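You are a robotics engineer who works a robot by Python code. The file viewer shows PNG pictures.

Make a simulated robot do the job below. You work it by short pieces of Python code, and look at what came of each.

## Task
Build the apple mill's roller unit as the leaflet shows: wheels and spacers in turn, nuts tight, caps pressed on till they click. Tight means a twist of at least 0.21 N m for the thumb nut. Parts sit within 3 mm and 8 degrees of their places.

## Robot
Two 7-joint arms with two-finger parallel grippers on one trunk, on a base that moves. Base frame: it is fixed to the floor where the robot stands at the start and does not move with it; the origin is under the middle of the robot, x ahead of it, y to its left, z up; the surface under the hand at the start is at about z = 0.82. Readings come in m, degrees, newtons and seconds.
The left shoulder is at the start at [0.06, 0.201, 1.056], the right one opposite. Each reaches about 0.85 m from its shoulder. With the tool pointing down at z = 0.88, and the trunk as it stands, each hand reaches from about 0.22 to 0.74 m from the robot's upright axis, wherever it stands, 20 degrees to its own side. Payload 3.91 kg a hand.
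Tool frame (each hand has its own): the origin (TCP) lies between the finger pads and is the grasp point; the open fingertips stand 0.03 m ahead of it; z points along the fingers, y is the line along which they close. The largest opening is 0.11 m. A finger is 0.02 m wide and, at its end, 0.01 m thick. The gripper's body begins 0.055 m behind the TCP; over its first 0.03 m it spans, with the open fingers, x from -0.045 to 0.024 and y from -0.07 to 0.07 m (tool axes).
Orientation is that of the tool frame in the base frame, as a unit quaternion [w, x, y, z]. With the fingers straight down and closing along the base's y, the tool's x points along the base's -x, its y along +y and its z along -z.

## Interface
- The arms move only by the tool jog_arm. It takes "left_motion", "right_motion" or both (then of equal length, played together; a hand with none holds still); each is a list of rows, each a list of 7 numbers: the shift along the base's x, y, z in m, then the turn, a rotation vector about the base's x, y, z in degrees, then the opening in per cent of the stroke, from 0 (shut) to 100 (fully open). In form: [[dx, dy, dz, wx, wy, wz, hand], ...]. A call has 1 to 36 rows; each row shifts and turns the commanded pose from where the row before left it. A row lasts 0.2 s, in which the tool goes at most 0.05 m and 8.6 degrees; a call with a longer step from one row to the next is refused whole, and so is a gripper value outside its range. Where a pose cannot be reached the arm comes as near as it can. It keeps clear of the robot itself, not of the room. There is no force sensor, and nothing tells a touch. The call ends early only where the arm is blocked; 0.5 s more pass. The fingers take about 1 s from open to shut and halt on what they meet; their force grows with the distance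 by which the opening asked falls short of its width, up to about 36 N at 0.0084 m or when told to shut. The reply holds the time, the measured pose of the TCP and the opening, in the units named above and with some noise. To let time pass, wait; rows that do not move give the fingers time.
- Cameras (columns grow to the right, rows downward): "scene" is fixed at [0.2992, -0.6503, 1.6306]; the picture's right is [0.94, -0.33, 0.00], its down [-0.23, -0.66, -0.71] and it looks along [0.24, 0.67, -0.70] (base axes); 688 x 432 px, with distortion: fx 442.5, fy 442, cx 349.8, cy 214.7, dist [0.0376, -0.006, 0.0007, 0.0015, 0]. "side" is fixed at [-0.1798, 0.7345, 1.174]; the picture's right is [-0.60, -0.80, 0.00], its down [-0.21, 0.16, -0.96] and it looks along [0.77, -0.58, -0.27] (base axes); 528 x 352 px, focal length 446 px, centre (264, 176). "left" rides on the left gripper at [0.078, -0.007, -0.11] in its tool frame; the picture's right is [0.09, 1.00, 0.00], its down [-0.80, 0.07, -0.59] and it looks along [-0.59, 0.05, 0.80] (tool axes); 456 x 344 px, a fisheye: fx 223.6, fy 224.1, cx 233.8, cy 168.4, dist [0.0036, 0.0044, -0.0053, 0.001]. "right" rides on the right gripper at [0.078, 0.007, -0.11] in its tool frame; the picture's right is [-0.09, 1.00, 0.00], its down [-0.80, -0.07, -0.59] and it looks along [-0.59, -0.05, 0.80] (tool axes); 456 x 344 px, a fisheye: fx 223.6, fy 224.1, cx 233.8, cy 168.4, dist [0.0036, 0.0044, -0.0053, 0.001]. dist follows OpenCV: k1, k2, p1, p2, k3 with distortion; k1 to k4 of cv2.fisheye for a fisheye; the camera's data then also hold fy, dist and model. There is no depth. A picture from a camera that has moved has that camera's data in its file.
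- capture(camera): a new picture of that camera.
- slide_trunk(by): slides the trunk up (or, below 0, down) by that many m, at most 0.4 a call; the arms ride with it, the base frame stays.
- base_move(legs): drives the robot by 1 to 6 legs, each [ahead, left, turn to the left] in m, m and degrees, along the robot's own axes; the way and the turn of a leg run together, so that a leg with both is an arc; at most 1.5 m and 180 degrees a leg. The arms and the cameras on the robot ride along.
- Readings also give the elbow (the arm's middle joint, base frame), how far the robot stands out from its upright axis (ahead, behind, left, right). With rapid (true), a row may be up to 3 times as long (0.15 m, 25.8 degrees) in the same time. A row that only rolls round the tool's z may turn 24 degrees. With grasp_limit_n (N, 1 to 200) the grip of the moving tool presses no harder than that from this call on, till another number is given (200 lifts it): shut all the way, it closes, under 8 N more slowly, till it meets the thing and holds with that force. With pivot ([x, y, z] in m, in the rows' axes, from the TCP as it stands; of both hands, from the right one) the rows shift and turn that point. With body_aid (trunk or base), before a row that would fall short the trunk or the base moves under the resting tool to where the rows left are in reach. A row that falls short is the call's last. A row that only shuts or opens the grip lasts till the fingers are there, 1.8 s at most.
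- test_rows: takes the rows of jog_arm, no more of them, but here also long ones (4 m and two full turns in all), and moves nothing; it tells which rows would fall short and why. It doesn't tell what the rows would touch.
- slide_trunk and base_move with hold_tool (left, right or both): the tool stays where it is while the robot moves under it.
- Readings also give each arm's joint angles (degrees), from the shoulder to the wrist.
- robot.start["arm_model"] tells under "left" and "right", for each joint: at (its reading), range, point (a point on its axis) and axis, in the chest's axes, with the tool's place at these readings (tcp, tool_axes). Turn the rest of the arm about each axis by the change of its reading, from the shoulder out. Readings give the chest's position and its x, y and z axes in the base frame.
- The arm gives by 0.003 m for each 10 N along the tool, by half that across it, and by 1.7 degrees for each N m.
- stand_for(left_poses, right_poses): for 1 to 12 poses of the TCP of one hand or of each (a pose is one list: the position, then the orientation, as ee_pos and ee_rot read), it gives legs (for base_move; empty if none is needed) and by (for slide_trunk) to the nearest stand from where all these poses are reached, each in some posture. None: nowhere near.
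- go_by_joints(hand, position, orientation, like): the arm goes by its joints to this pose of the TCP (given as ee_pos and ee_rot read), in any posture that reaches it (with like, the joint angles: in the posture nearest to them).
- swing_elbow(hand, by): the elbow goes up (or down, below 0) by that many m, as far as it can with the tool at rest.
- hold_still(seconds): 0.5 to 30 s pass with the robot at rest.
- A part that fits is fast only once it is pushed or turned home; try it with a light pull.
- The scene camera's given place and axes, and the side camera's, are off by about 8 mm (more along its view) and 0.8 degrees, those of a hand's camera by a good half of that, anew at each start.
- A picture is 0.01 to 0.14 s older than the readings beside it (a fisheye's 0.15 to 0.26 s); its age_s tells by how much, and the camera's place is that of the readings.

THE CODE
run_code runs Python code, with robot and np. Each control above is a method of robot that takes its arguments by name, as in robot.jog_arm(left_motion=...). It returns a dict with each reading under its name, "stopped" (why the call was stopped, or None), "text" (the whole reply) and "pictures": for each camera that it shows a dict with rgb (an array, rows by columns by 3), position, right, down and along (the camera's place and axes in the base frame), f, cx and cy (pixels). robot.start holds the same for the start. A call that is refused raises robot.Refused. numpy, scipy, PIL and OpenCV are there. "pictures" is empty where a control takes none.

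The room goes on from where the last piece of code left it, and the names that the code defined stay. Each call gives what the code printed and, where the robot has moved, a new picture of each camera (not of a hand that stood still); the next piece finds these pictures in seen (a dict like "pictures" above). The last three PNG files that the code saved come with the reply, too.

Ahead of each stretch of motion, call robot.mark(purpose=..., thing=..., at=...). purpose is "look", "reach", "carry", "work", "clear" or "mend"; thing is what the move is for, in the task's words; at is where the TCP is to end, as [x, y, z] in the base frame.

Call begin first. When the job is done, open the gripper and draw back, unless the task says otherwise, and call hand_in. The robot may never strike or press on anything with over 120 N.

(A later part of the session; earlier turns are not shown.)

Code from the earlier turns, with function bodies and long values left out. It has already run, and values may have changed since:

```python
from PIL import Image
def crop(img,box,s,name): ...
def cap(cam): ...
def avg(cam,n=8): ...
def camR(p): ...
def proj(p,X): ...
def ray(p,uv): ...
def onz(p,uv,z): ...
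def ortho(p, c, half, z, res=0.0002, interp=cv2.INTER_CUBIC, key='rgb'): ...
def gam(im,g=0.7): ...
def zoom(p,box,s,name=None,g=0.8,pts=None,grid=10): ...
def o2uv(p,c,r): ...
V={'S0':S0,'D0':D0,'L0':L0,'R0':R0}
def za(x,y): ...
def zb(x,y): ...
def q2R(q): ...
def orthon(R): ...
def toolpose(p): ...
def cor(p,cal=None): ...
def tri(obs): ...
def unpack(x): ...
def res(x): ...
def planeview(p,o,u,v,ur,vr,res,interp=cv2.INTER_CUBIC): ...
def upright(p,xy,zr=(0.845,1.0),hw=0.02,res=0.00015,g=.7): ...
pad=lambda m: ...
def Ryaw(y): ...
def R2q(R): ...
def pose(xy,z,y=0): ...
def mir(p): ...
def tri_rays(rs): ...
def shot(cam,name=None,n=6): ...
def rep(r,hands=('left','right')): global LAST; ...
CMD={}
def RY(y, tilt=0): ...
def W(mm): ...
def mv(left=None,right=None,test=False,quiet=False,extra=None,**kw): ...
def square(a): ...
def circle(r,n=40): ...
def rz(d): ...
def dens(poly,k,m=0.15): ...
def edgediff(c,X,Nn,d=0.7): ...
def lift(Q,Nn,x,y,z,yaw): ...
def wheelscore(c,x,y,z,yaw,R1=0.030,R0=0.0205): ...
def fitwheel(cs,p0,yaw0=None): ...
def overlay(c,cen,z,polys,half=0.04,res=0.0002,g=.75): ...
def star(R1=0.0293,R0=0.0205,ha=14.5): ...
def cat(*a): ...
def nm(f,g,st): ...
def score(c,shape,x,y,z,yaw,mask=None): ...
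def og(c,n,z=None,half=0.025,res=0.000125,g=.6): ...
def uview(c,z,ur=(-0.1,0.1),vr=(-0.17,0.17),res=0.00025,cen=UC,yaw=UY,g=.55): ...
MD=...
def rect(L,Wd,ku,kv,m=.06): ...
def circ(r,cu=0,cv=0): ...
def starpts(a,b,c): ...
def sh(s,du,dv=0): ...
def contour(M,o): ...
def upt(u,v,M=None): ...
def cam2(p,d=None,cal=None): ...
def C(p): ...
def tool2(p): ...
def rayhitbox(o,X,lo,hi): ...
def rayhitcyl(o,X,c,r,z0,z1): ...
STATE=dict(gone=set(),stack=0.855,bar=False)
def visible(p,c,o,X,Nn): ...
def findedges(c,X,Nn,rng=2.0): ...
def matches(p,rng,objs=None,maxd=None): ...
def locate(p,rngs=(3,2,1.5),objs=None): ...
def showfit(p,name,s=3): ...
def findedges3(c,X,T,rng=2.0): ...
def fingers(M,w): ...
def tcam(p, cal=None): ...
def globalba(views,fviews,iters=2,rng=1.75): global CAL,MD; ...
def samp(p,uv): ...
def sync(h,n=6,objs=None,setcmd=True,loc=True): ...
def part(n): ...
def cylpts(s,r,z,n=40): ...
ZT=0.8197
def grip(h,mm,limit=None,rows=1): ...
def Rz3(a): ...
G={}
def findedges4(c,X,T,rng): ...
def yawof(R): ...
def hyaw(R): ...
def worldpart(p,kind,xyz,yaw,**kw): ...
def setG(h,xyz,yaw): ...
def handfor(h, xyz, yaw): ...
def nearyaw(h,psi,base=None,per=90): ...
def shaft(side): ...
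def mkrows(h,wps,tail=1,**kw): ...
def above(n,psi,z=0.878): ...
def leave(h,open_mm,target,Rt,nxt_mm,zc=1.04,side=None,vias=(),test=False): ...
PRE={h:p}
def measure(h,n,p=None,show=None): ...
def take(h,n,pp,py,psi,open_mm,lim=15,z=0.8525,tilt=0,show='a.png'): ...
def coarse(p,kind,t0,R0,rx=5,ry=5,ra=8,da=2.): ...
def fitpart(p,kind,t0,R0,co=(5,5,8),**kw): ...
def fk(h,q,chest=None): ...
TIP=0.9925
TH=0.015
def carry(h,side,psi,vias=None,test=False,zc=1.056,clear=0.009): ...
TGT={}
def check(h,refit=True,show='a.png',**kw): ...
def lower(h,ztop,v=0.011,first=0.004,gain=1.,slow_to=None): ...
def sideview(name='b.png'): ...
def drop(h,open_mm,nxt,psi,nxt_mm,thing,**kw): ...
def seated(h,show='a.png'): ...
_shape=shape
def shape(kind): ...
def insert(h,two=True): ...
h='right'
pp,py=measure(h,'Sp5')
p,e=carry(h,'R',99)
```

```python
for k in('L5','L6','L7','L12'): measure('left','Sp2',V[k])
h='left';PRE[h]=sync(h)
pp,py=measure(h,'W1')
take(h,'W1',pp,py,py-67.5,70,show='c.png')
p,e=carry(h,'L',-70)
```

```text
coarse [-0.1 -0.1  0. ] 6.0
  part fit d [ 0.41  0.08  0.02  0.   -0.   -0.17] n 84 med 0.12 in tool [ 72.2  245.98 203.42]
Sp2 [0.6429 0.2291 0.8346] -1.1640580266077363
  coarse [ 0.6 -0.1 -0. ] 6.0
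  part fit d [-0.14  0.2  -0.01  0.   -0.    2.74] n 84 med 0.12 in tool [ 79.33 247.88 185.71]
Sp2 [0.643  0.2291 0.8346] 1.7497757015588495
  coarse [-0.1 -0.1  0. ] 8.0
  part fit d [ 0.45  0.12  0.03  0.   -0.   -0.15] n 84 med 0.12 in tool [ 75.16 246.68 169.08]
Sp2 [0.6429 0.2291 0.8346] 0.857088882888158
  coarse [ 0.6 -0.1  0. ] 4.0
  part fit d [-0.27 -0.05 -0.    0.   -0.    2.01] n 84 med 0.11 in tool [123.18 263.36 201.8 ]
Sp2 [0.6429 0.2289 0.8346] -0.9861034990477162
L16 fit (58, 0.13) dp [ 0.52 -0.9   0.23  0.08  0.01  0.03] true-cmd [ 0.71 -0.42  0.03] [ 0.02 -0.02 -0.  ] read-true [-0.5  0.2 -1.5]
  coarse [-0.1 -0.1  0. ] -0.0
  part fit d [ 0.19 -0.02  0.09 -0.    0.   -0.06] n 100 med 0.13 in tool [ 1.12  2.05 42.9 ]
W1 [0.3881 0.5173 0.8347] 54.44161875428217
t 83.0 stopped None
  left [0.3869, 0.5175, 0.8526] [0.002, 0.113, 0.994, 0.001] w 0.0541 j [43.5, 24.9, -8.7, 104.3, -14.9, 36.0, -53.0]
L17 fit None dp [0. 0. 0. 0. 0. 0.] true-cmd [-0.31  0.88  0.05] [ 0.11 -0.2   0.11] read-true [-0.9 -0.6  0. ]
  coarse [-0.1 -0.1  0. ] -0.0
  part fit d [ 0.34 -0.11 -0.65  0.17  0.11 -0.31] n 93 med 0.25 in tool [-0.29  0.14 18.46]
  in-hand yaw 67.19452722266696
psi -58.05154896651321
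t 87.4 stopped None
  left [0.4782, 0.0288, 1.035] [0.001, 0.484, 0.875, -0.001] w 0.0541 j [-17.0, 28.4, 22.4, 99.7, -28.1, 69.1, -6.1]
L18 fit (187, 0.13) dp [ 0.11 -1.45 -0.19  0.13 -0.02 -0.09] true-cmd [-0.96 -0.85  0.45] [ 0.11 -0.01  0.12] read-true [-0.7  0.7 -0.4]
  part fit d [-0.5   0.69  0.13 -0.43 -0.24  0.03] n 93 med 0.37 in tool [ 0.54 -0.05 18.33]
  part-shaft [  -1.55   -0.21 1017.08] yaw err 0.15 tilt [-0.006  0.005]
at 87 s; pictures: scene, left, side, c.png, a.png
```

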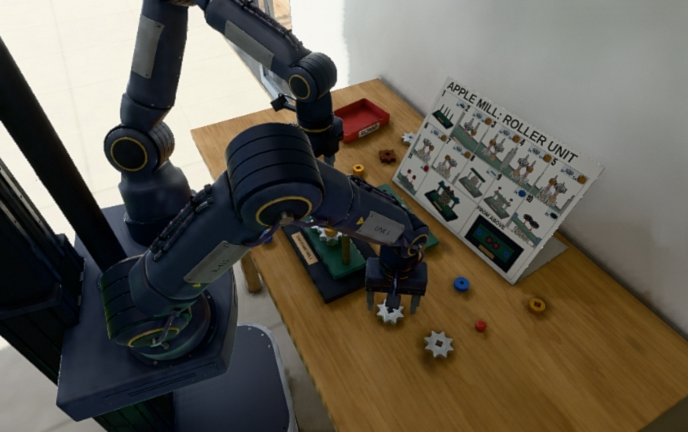

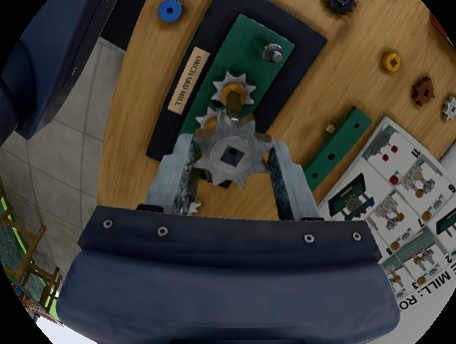

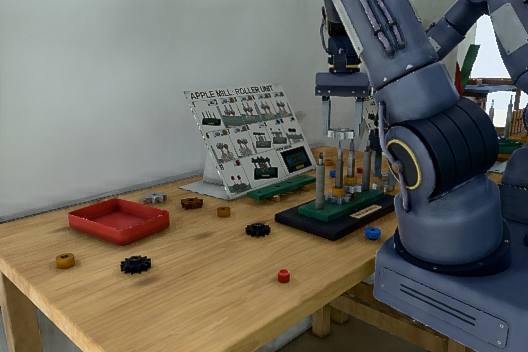

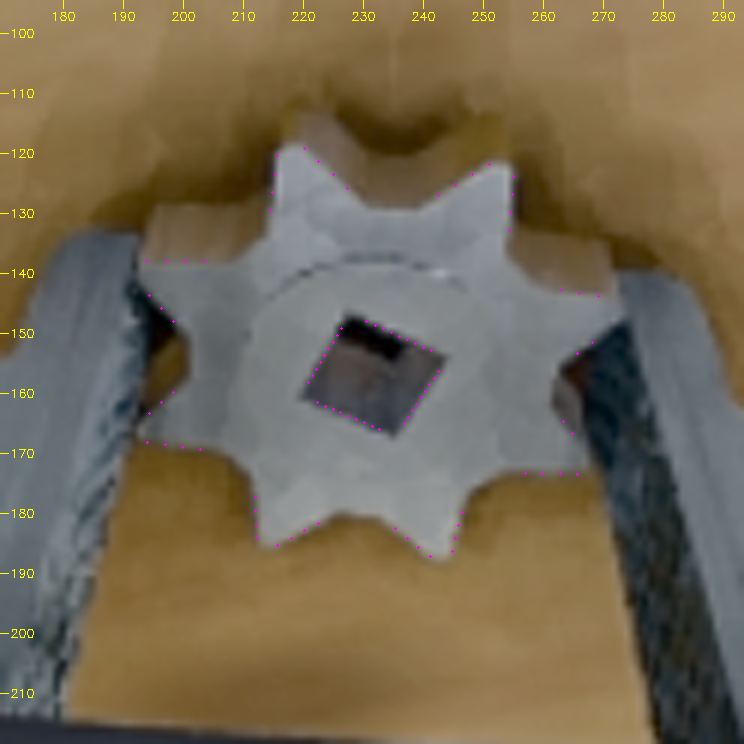

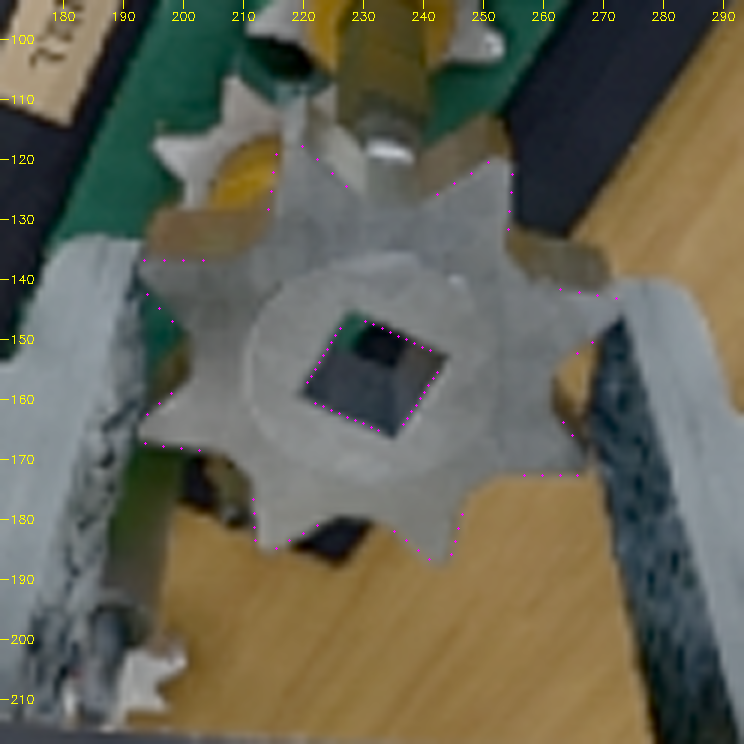

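```python
for k in('L17','L18'):
    g=fitpart(V[k],'W',*G[h],co=None,rngs=(2,1.5,1.25),sig=(2,2,2,5,5,5)); print(k,(CMD[h][1]@g[1])[:2,2])
a=zoom(V['L17'],(185,105,280,195),8,g=.7);b=zoom(V['L18'],(185,105,280,195),8,g=.7);Image.fromarray(np.hstack([a,b])).save('a.png')
```

```text
part fit d [ 0.66 -1.   -0.72  0.19  0.33 -0.07] n 93 med 0.25 in tool [-0.64  0.17 19.04]
L17 [0.0007 0.0024]
  part fit d [ 0.6  -0.82 -1.91 -2.18 -1.08 -0.34] n 93 med 0.36 in tool [-0.46  0.18 20.23]
L18 [-0.0301  0.0394]
at 87 s; pictures: a.png
```

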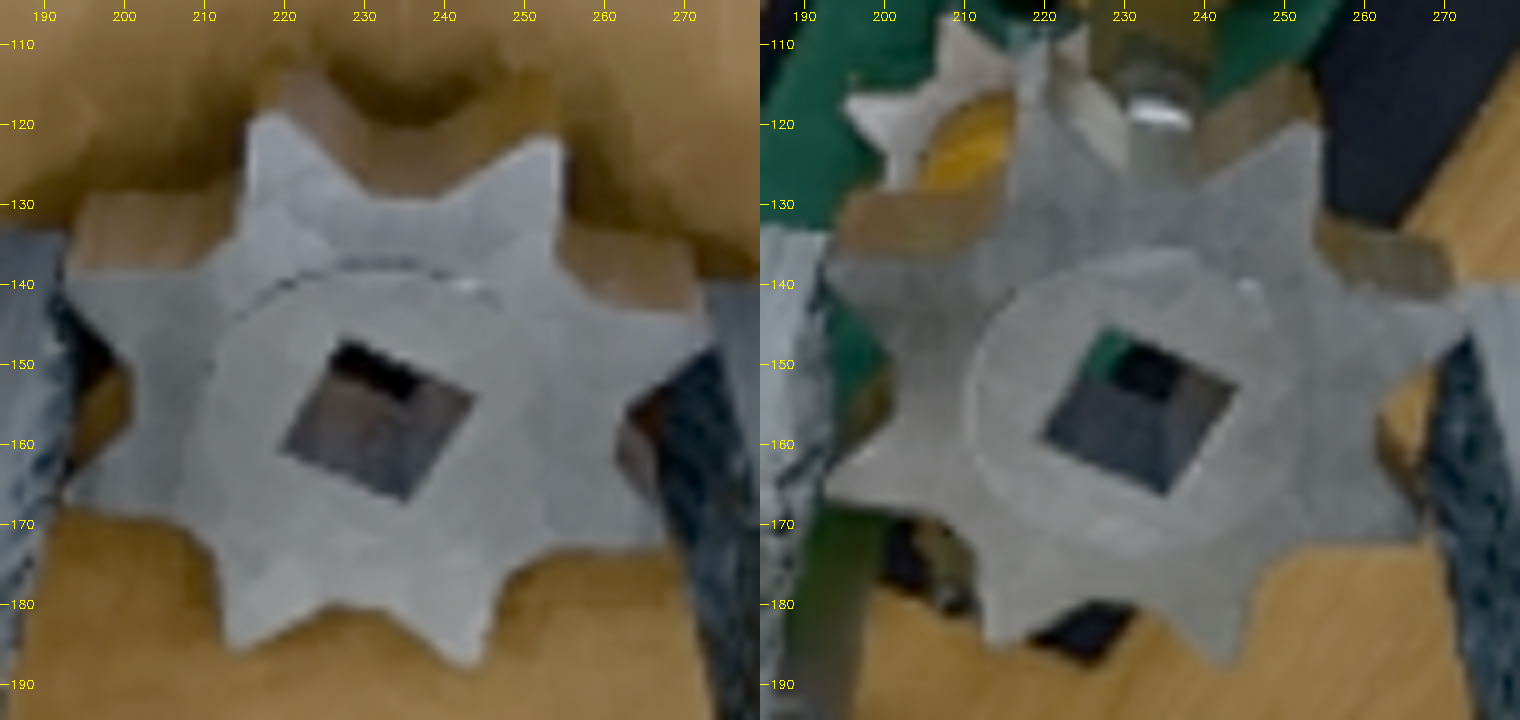

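```python
G[h]=g
def lower(h,ztop,v=0.011,first=0.004,gain=1.,extra=None):
    sx,yw=TGT[h]; cur=CMD[h][0]+CMD[h][1]@G[h][0]; xy=cur[:2]+gain*(sx-cur[:2])
    pa,Rt=handfor(h,np.r_[xy,cur[2]-first],yw); pb,_=handfor(h,np.r_[xy,ztop],yw)
    # keep the palm above the shaft tips
    for s_ in 'LR':
        for _ in range(200):
            q=Rt.T@(np.r_[shaft(s_),TIP]-pb)
            if q[2]<-0.055+0.006 and -0.052<q[0]<0.031 and abs(q[1])<0.08: pb[2]+=0.0005
            else: break
    return mv(**{h:[(pa,Rt,None),(pb,Rt,None)]},v=v,smooth=0.002,extra=extra)
lower(h,0.968+TH,gain=0.6,extra=dict(grasp_limit_n=24)); p,e=check(h,refit=False)
g=fitpart(p,'W',*G[h],co=None,rngs=(2,1.5,1.25),sig=(2,2,2,5,5,5),show='a.png');print((CMD[h][1]@g[1])[:2,2])
```

```text
t 88.8 stopped None
  left [0.4786, 0.0295, 1.0022] [-0.021, 0.483, 0.875, 0.007] w 0.0536 j [-17.2, 32.6, 20.7, 100.6, -30.0, 67.2, -4.8]
L19 fit (189, 0.13) dp [ 0.03  0.47  0.78  0.23 -0.15 -0.09] true-cmd [-0.13  1.73 -0.07] [-0.07  0.16 -0.18] read-true [-1.3 -0.1 -1. ]
  part-shaft [ -0.51   1.33 982.93] yaw err -0.18 tilt [0.003 0.001]
  part fit d [-0.03 -0.24 -0.53 -0.64  0.19 -0.29] n 88 med 0.35 in tool [-0.69  0.06 20.75]
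[0.0044 0.0127]
at 89 s; pictures: scene, left, side, a.png
```

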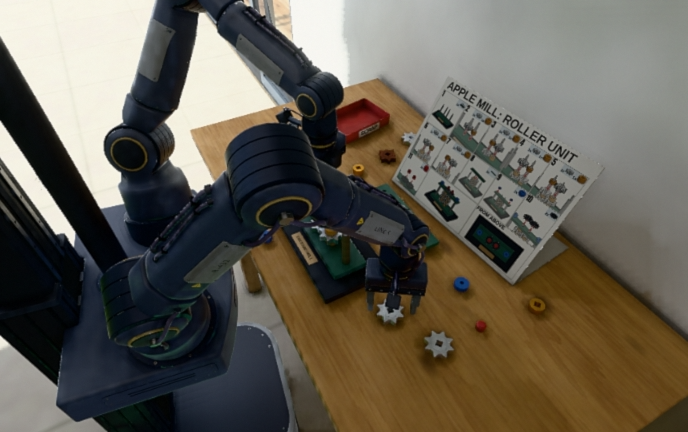

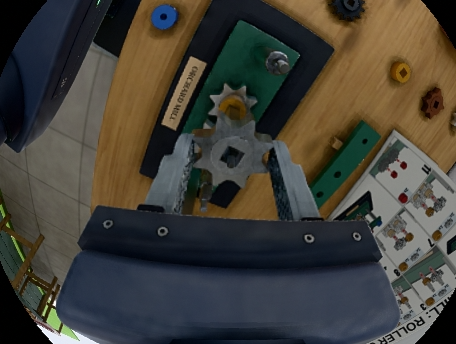

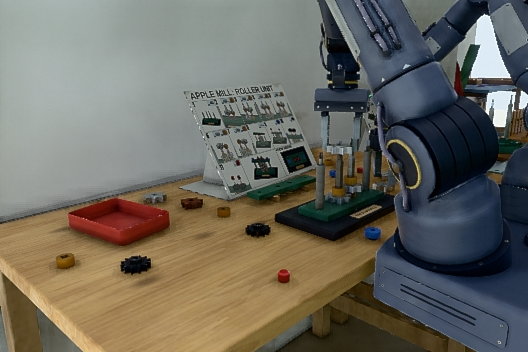

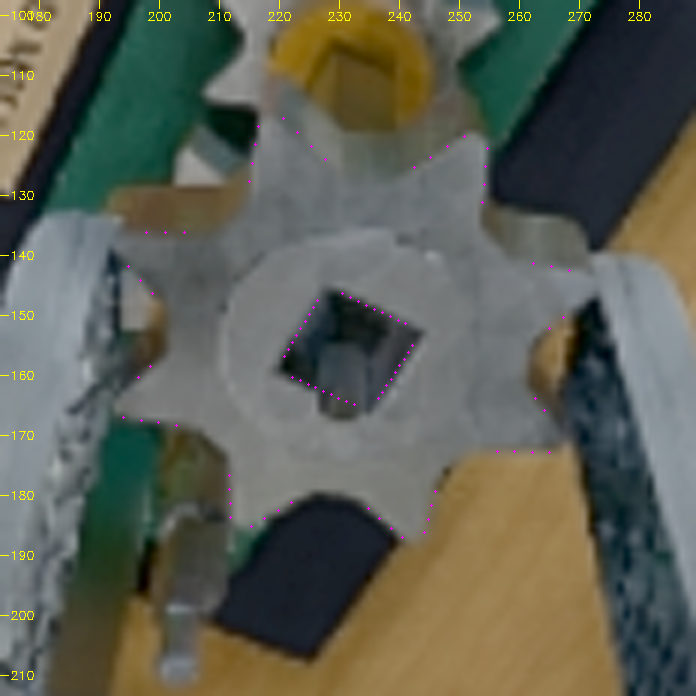

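```python
MD['Sp2a']=0.;MD['Sp2x']=642.9
lower(h,0.90,v=0.010,first=0.002,gain=0.6)
if seated(h): drop(h,66,'Sp2',-85,48,'next spacer')
```

```text
t 90.7 stopped None
  left [0.4792, 0.0268, 0.9447] [-0.019, 0.482, 0.876, 0.008] w 0.0536 j [-17.0, 37.9, 17.9, 104.5, -34.1, 58.0, -1.7]
L20 fit (174, 0.14) dp [-0.26  0.29  0.74  0.18  0.   -0.11] true-cmd [ 0.09 -0.88  2.03] [-0.19 -0.28 -0.04] read-true [-1.  -1.1 -3.1]
  part fit d [ 0.35 -0.74 -1.41  0.21 -0.04  0.04] n 53 med 0.21 in tool [-1.34  0.22 21.6 ]
  on shaft [  0.46  -1.09 926.12] slip 1.63
t 91.5 stopped None
  left [0.4794, 0.0288, 0.9448] [-0.02, 0.483, 0.876, 0.012] w 0.0657 j [-16.2, 38.2, 19.2, 104.6, -35.5, 58.6, -0.4]
t 95.3 stopped None
  left [0.6432, 0.2302, 0.8737] [-0.003, 0.674, 0.739, 0.0] w 0.0483 j [12.3, 49.8, 16.8, 78.8, -39.5, 59.2, -63.3]
L21 fit (52, 0.34) dp [ 1.63  0.77  0.72  0.   -0.05 -0.02] true-cmd [ 1.04  3.74 -3.13] [0.3  0.15 0.22] read-true [-0.7 -2.6 -1.2]
at 95 s; pictures: scene, left, side, a.png, b.png
```

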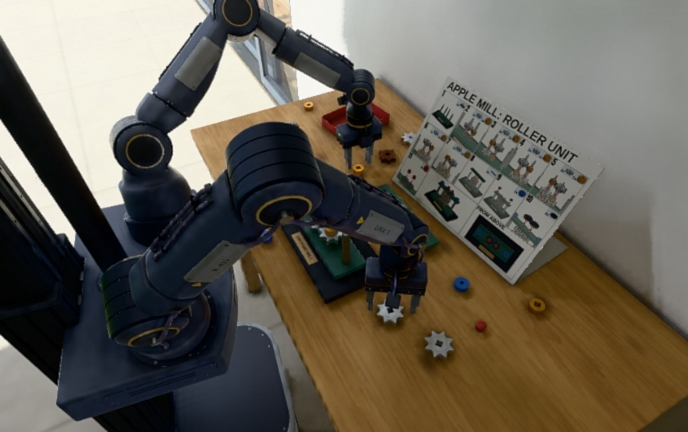

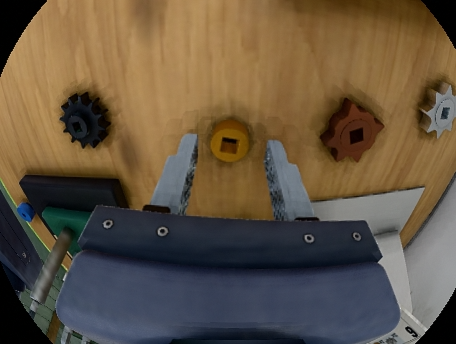

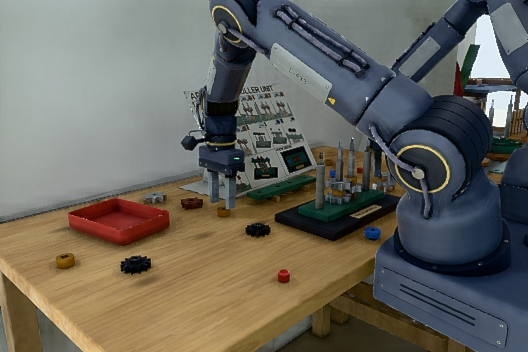

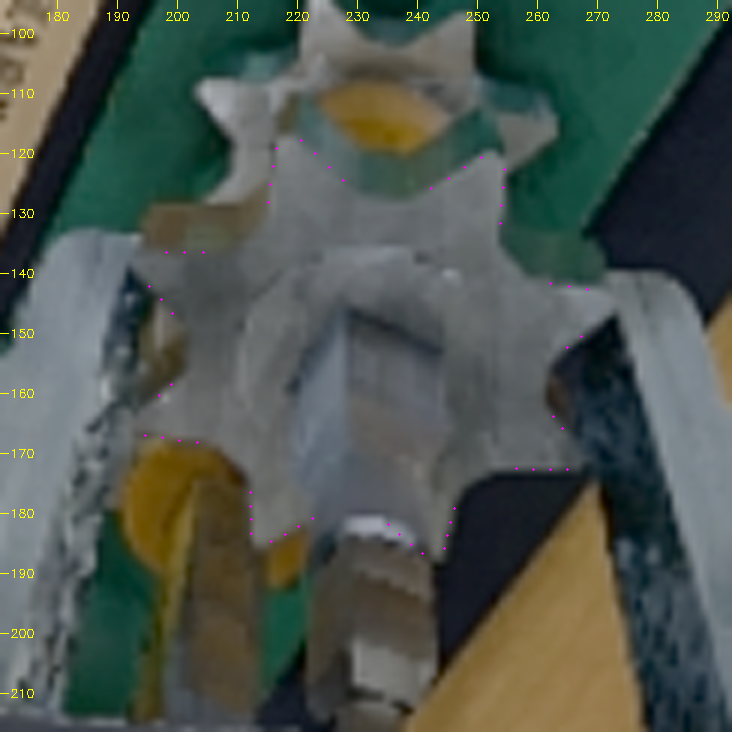

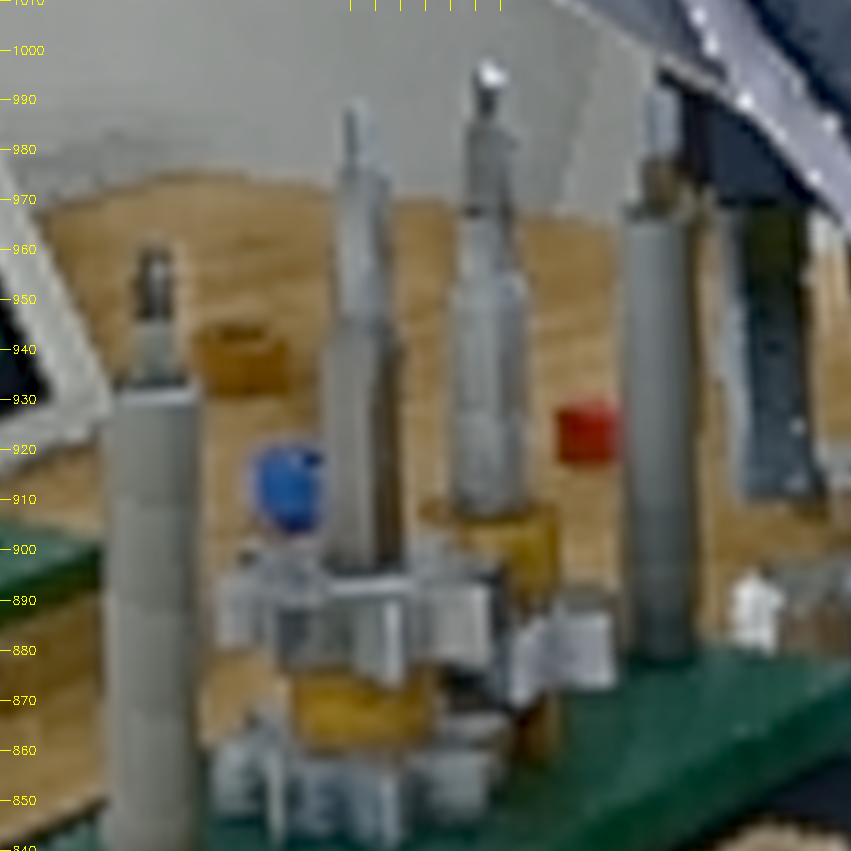

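```python
MD['W4x'],MD['W4y']=838.1,307.9
ims=[]
for k in('L21','L18','L5'):
    c=C(V[k]); ims.append(gam(ortho(c,part('W4'),0.04,0.834,0.0002)))
for k in('R20','R9','R2'):
    c=C(V[k]); ims.append(gam(ortho(c,part('Sp6'),0.025,0.835,0.000125)))
Image.fromarray(np.vstack([np.hstack(ims[:3]),np.hstack(ims[3:])])).save('b.png')
h='right';PRE[h]=sync(h)
pp,py=measure(h,'W5')
take(h,'W5',pp,py,py+67.5,70,lim=24,show='c.png')
p,e=carry(h,'R',85)
```

```text
R21 fit (143, 0.25) dp [-0.9  -0.63  1.51 -0.16  0.05 -0.04] true-cmd [-0.22 -0.04  0.21] [-0.07 -0.1  -0.01] read-true [ 0.   0.9 -0.1]
  coarse [-0.1 -0.1  0. ] 0.0
  part fit d [ 0.18  0.17  0.08 -0.    0.   -0.07] n 100 med 0.13 in tool [-1.64  1.27 41.15]
W5 [ 0.5481 -0.2184  0.8347] -1.8795957972529838
t 98.1 stopped None
  right [0.5474, -0.218, 0.8528] [0.003, -0.542, 0.84, 0.0] w 0.0538 j [-2.4, 40.2, -6.1, 103.2, -26.2, 38.5, -47.1]
R22 fit None dp [0. 0. 0. 0. 0. 0.] true-cmd [ 0.15  0.25 -0.91] [ 0.08 -0.29  0.05] read-true [-0.9  0.2  1.2]
  coarse [-0.1 -0.8  0. ] 0.0
  part fit d [-0.11  0.23 -0.07 -0.12 -0.02  0.33] n 91 med 0.13 in tool [ 0.6  -0.02 17.89]
  in-hand yaw -67.16507652011704
psi 76.30788433080981
t 100.9 stopped None
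  right [0.4849, -0.0153, 1.0348] [0.004, -0.619, 0.785, 0.001] w 0.0538 j [-28.9, 29.4, 7.8, 97.0, -21.7, 67.1, -29.6]
R23 fit (169, 0.13) dp [-1.11 -1.39  0.38 -0.01  0.08  0.08] true-cmd [-0.45  1.22  0.89] [ 0.32 -0.22  0.2 ] read-true [-2.3 -0.2 -0.5]
  part fit d [ 0.04 -0.05  0.08  0.05  0.03  0.04] n 93 med 0.13 in tool [ 0.63 -0.07 17.81]
  part-shaft [  -0.34    1.28 1017.46] yaw err 0.24 tilt [-0.003 -0.006]
at 101 s; pictures: scene, right, side, b.png, c.png, a.png
```

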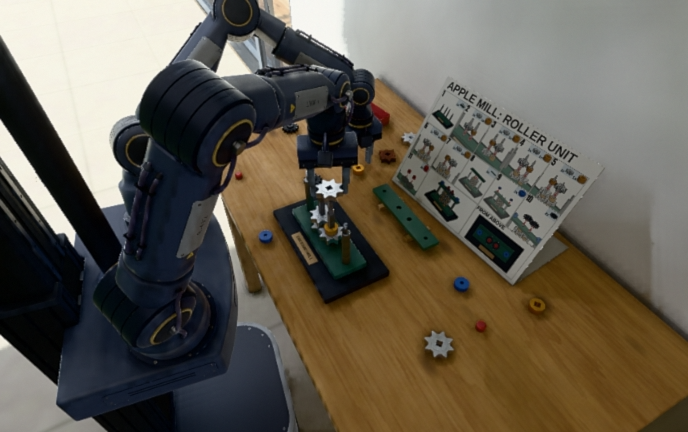

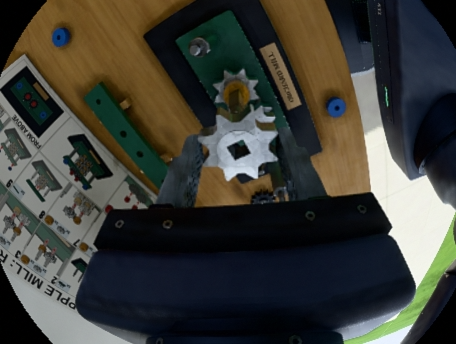

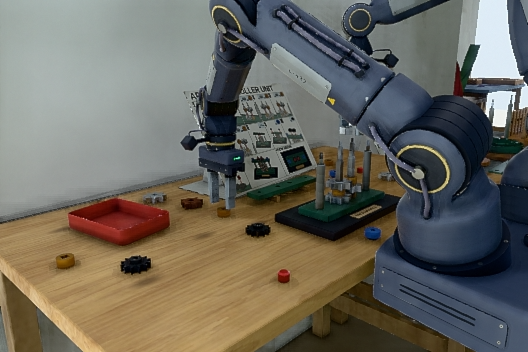

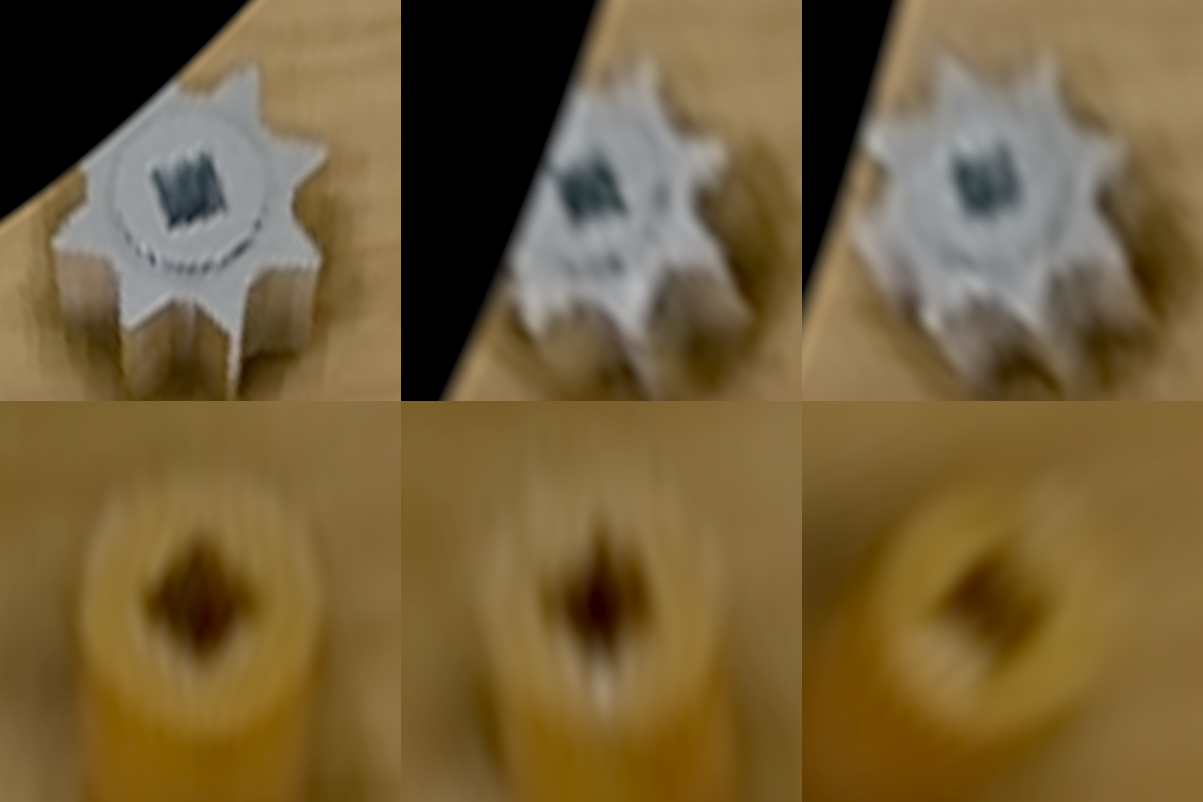

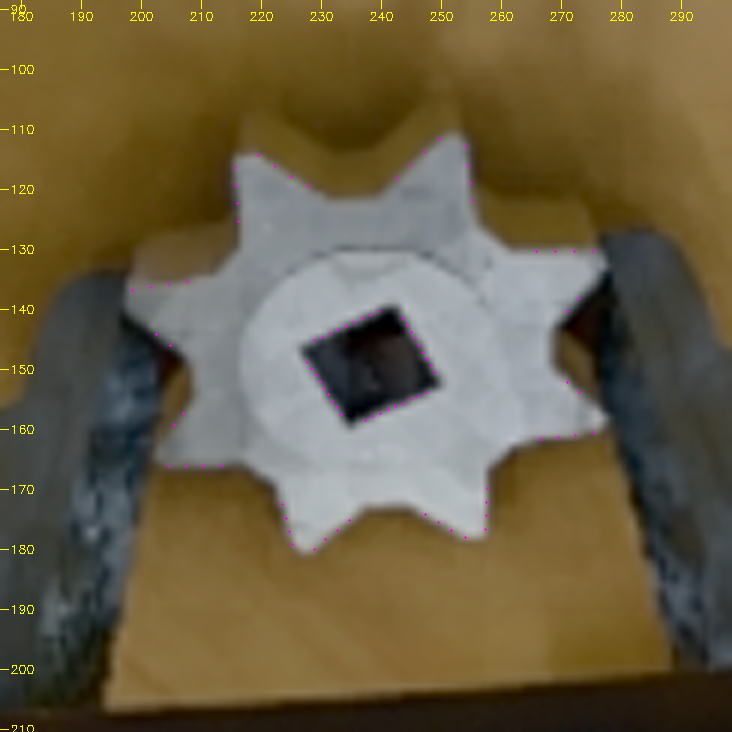

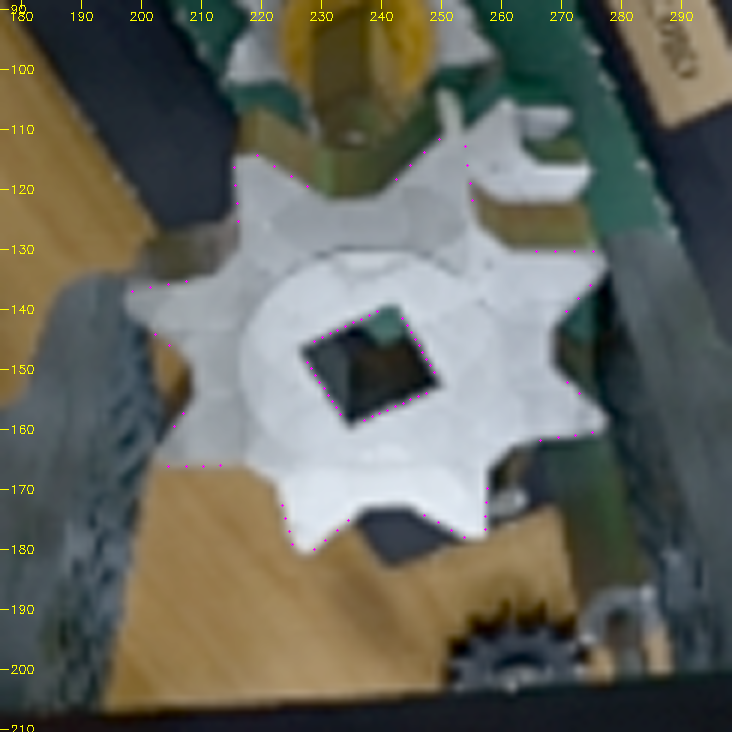

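```python
def tiltgrasp(xy,psi,th,gap=0.0025,fwd=0.003):
    R=RY(psi,th); tip=np.r_[np.array(xy)+rz(psi)@[fwd,0],ZT+gap+0.01*np.sin(np.radians(th))]; return tip-0.03*R[:,2],R
ok=insert(h);print(ok)
tg,Rt=tiltgrasp(part('Sp6'),12,23);print(tg)
leave(h,66,tg+[0,0,0.026],Rt,46,test=True)
leave(h,66,tg,Rt,46,test=True)
```

```text
t 102.4 stopped None
  right [0.4866, -0.0167, 0.999] [-0.001, -0.616, 0.788, -0.002] w 0.0538 j [-28.2, 32.4, 6.8, 100.0, -23.2, 61.6, -28.1]
R24 fit (174, 0.13) dp [ 0.09 -0.65  0.78 -0.04  0.13 -0.01] true-cmd [ 0.1  -0.38 -1.97] [-0.21 -0.07 -0.26] read-true [-1.  -0.5  0.2]
  part-shaft [  0.02  -0.06 981.04] yaw err -0.26 tilt [-0.001  0.004]
t 104.3 stopped None
  right [0.4862, -0.0147, 0.9438] [0.002, -0.617, 0.787, 0.0] w 0.0538 j [-28.1, 37.4, 3.8, 103.9, -24.8, 52.0, -27.3]
R25 fit (155, 0.13) dp [-0.96 -1.31  1.22  0.05 -0.04  0.01] true-cmd [-0.38 -0.09  2.13] [ 0.12 -0.11 -0.01] read-true [-1.   1.6 -2.1]
  part fit d [ 0.14  0.4  -0.48 -0.15  0.02  0.02] n 53 med 0.13 in tool [ 0.21 -0.05 18.29]
  on shaft [ -0.26   0.35 927.65] slip 0.64
True
[ 0.8312 -0.3059  0.8537]
19 every row is in reach
19 every row is in reach
at 104 s; pictures: scene, right, side, a.png
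```

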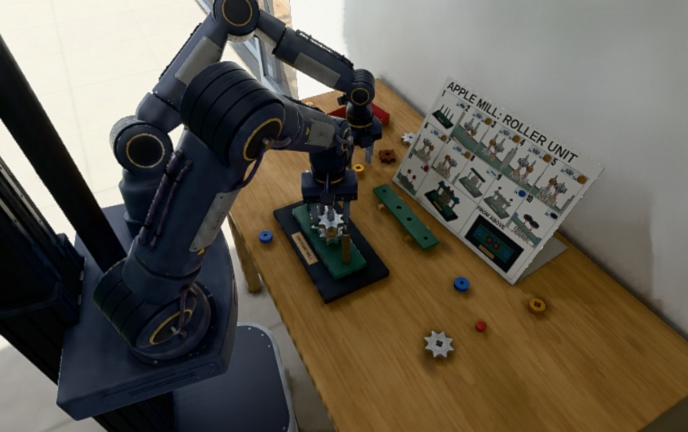

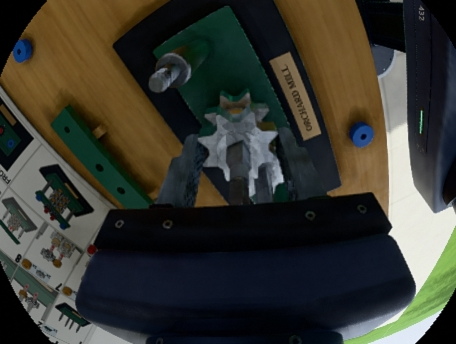

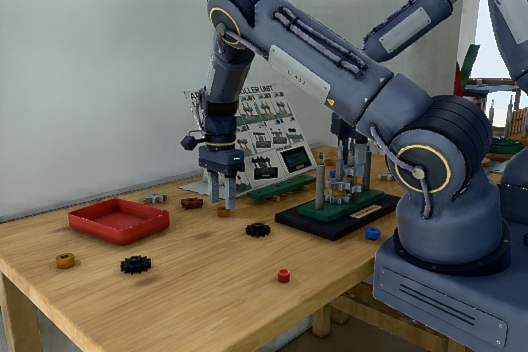

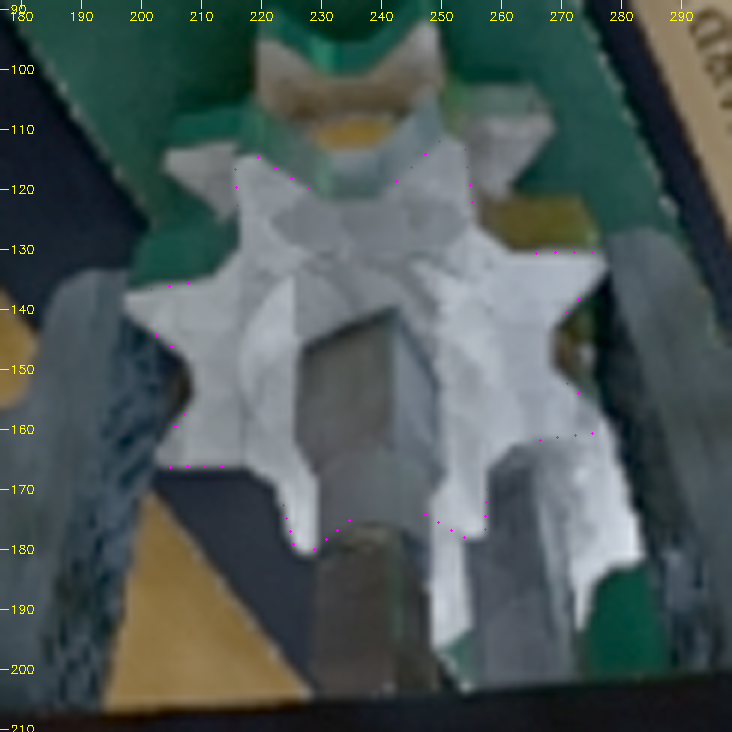

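```python
STATE['stack']=0.915
drop(h,66,(tg+[0,0,0.026],Rt),None,46,'far spacer')
pp,py=measure('right','Sp6',show='a.png')
```

```text
t 105.1 stopped None
  right [0.4841, -0.0163, 0.9448] [0.001, -0.617, 0.787, 0.0] w 0.0658 j [-28.1, 37.3, 3.8, 104.1, -24.8, 52.0, -27.3]
t 109.2 stopped None
  right [0.8309, -0.305, 0.8767] [0.196, -0.105, 0.975, 0.024] w 0.0459 j [9.1, 69.3, -4.2, 33.1, -7.0, 53.1, -23.1]
R26 fit (36, 0.12) dp [-1.1   0.33 -0.66  0.01  0.01 -0.  ] true-cmd [-0.13  0.83 -2.82] [0.29 0.19 0.51] read-true [-0.2  0.1 -0.2]
  coarse [-0.1 -0.1 -0. ] 2.0
  part fit d [ 0.28 -0.05  0.05 -0.   -0.   -0.72] n 84 med 0.13 in tool [ 8.23 -1.17 42.38]
Sp6 [ 0.8399 -0.3041  0.8347] 45.0783386126699
at 109 s; pictures: scene, right, side, b.png, a.png
```

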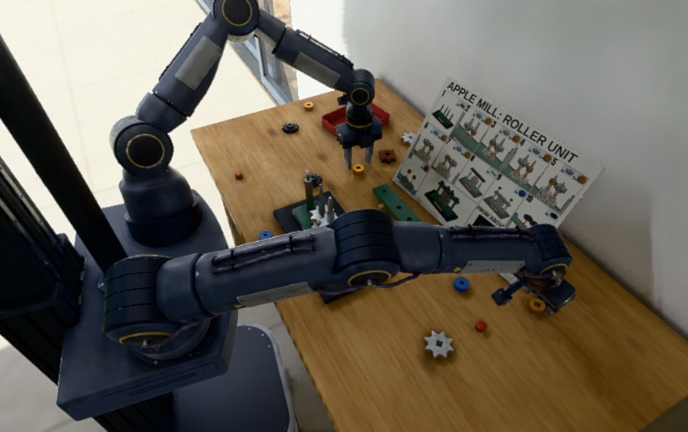

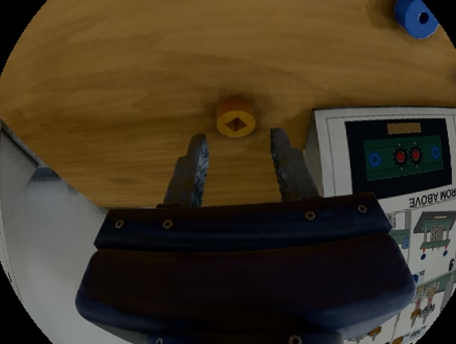

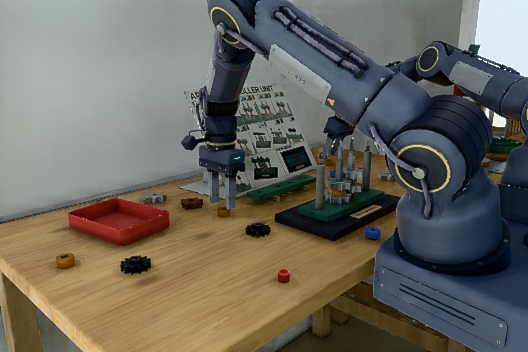

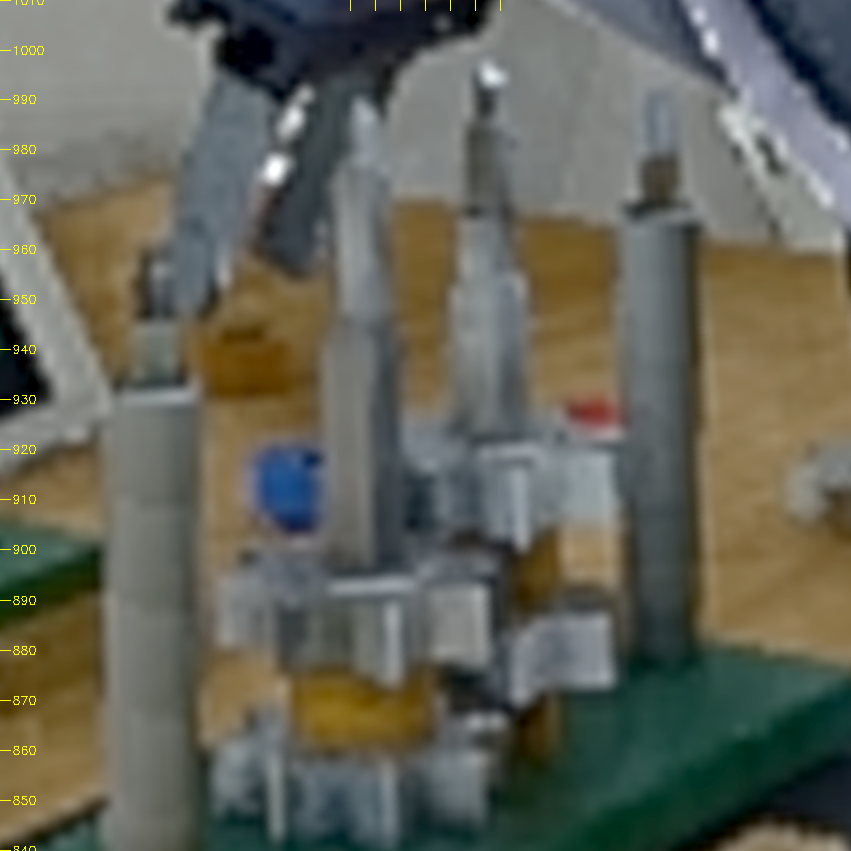

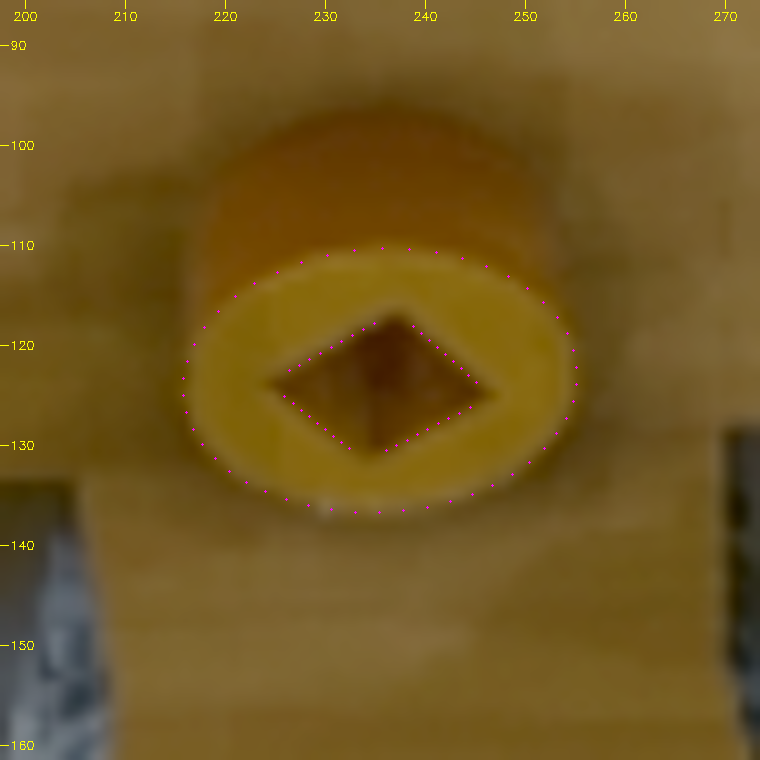

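```python
LA,LB,LC=np.array([0.7169,0.1614,0.8221]),np.array([0.8294,-0.2403,0.822]),np.array([0.8593,0.1988,1.0818])
le=(LB-LA)/np.linalg.norm(LB-LA);lv=LC-LA;lv-=le*(lv@le);lv/=np.linalg.norm(lv)
def leaf(p,ur,vr,res): return gam(planeview(C(p),LA,le,lv,ur,vr,res),.6)
pr=shot('right',n=24);pr['dp']=PRE['right']['dp']
Image.fromarray(leaf(pr,(0.24,0.425),(0,0.185),0.00016)).save('b.png')
h='left';PRE[h]=sync(h)
pp,py=measure(h,'Sp2')
take(h,'Sp2',pp,py,-86,44,lim=16,show='c.png')
p,e=carry(h,'L',-81)
```

```text
L22 fit (52, 0.27) dp [ 1.27  0.27  0.93  0.01 -0.05 -0.04] true-cmd [-0.4  -0.69  0.41] [ 0.02 -0.03 -0.02] read-true [-0.4 -2.1 -1.3]
  coarse [-0.1 -0.1 -0. ] -0.0
  part fit d [ -0.2   -0.03  -0.11  -0.     0.   -11.61] n 84 med 0.25 in tool [-3.31 -1.16 40.77]
Sp2 [0.6426 0.2289 0.8345] -11.611435060074987
t 112.1 stopped None
  left [0.6423, 0.2254, 0.8521] [0.0, 0.683, 0.731, -0.002] w 0.0291 j [13.2, 52.1, 17.6, 79.5, -41.6, 56.6, -62.8]
L23 fit None dp [0. 0. 0. 0. 0. 0.] true-cmd [-1.06 -1.89  0.66] [-0.2   0.09 -0.16] read-true [ 0.8 -1.7 -1.1]
  coarse [-1.5  2.7  0. ] 8.0
  part fit d [ 0.26  0.1   0.1   0.05 -0.17  3.39] n 50 med 0.26 in tool [ 3.07 -0.44 17.91]
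  in-hand yaw 85.78330131128611
psi -76.64067038503406
t 115.9 stopped None
  left [0.4794, 0.0236, 1.0329] [-0.001, 0.62, 0.784, -0.002] w 0.0291 j [-14.1, 30.3, 27.0, 98.9, -30.4, 70.3, -22.7]
L24 fit (209, 0.13) dp [-0.84 -1.15 -0.72  0.12 -0.13 -0.11] true-cmd [-1.24 -2.06 -2.01] [-0.03 -0.12 -0.2 ] read-true [-0.7 -0.2  0.5]
  part fit d [ 0.25 -0.09  0.08  0.05 -0.09  2.35] n 62 med 0.3 in tool [ 2.96 -0.2  17.83]
  part-shaft [  -0.93   -2.12 1014.57] yaw err 2.15 tilt [-0.004 -0.001]
at 116 s; pictures: scene, left, side, b.png, c.png, a.png
```

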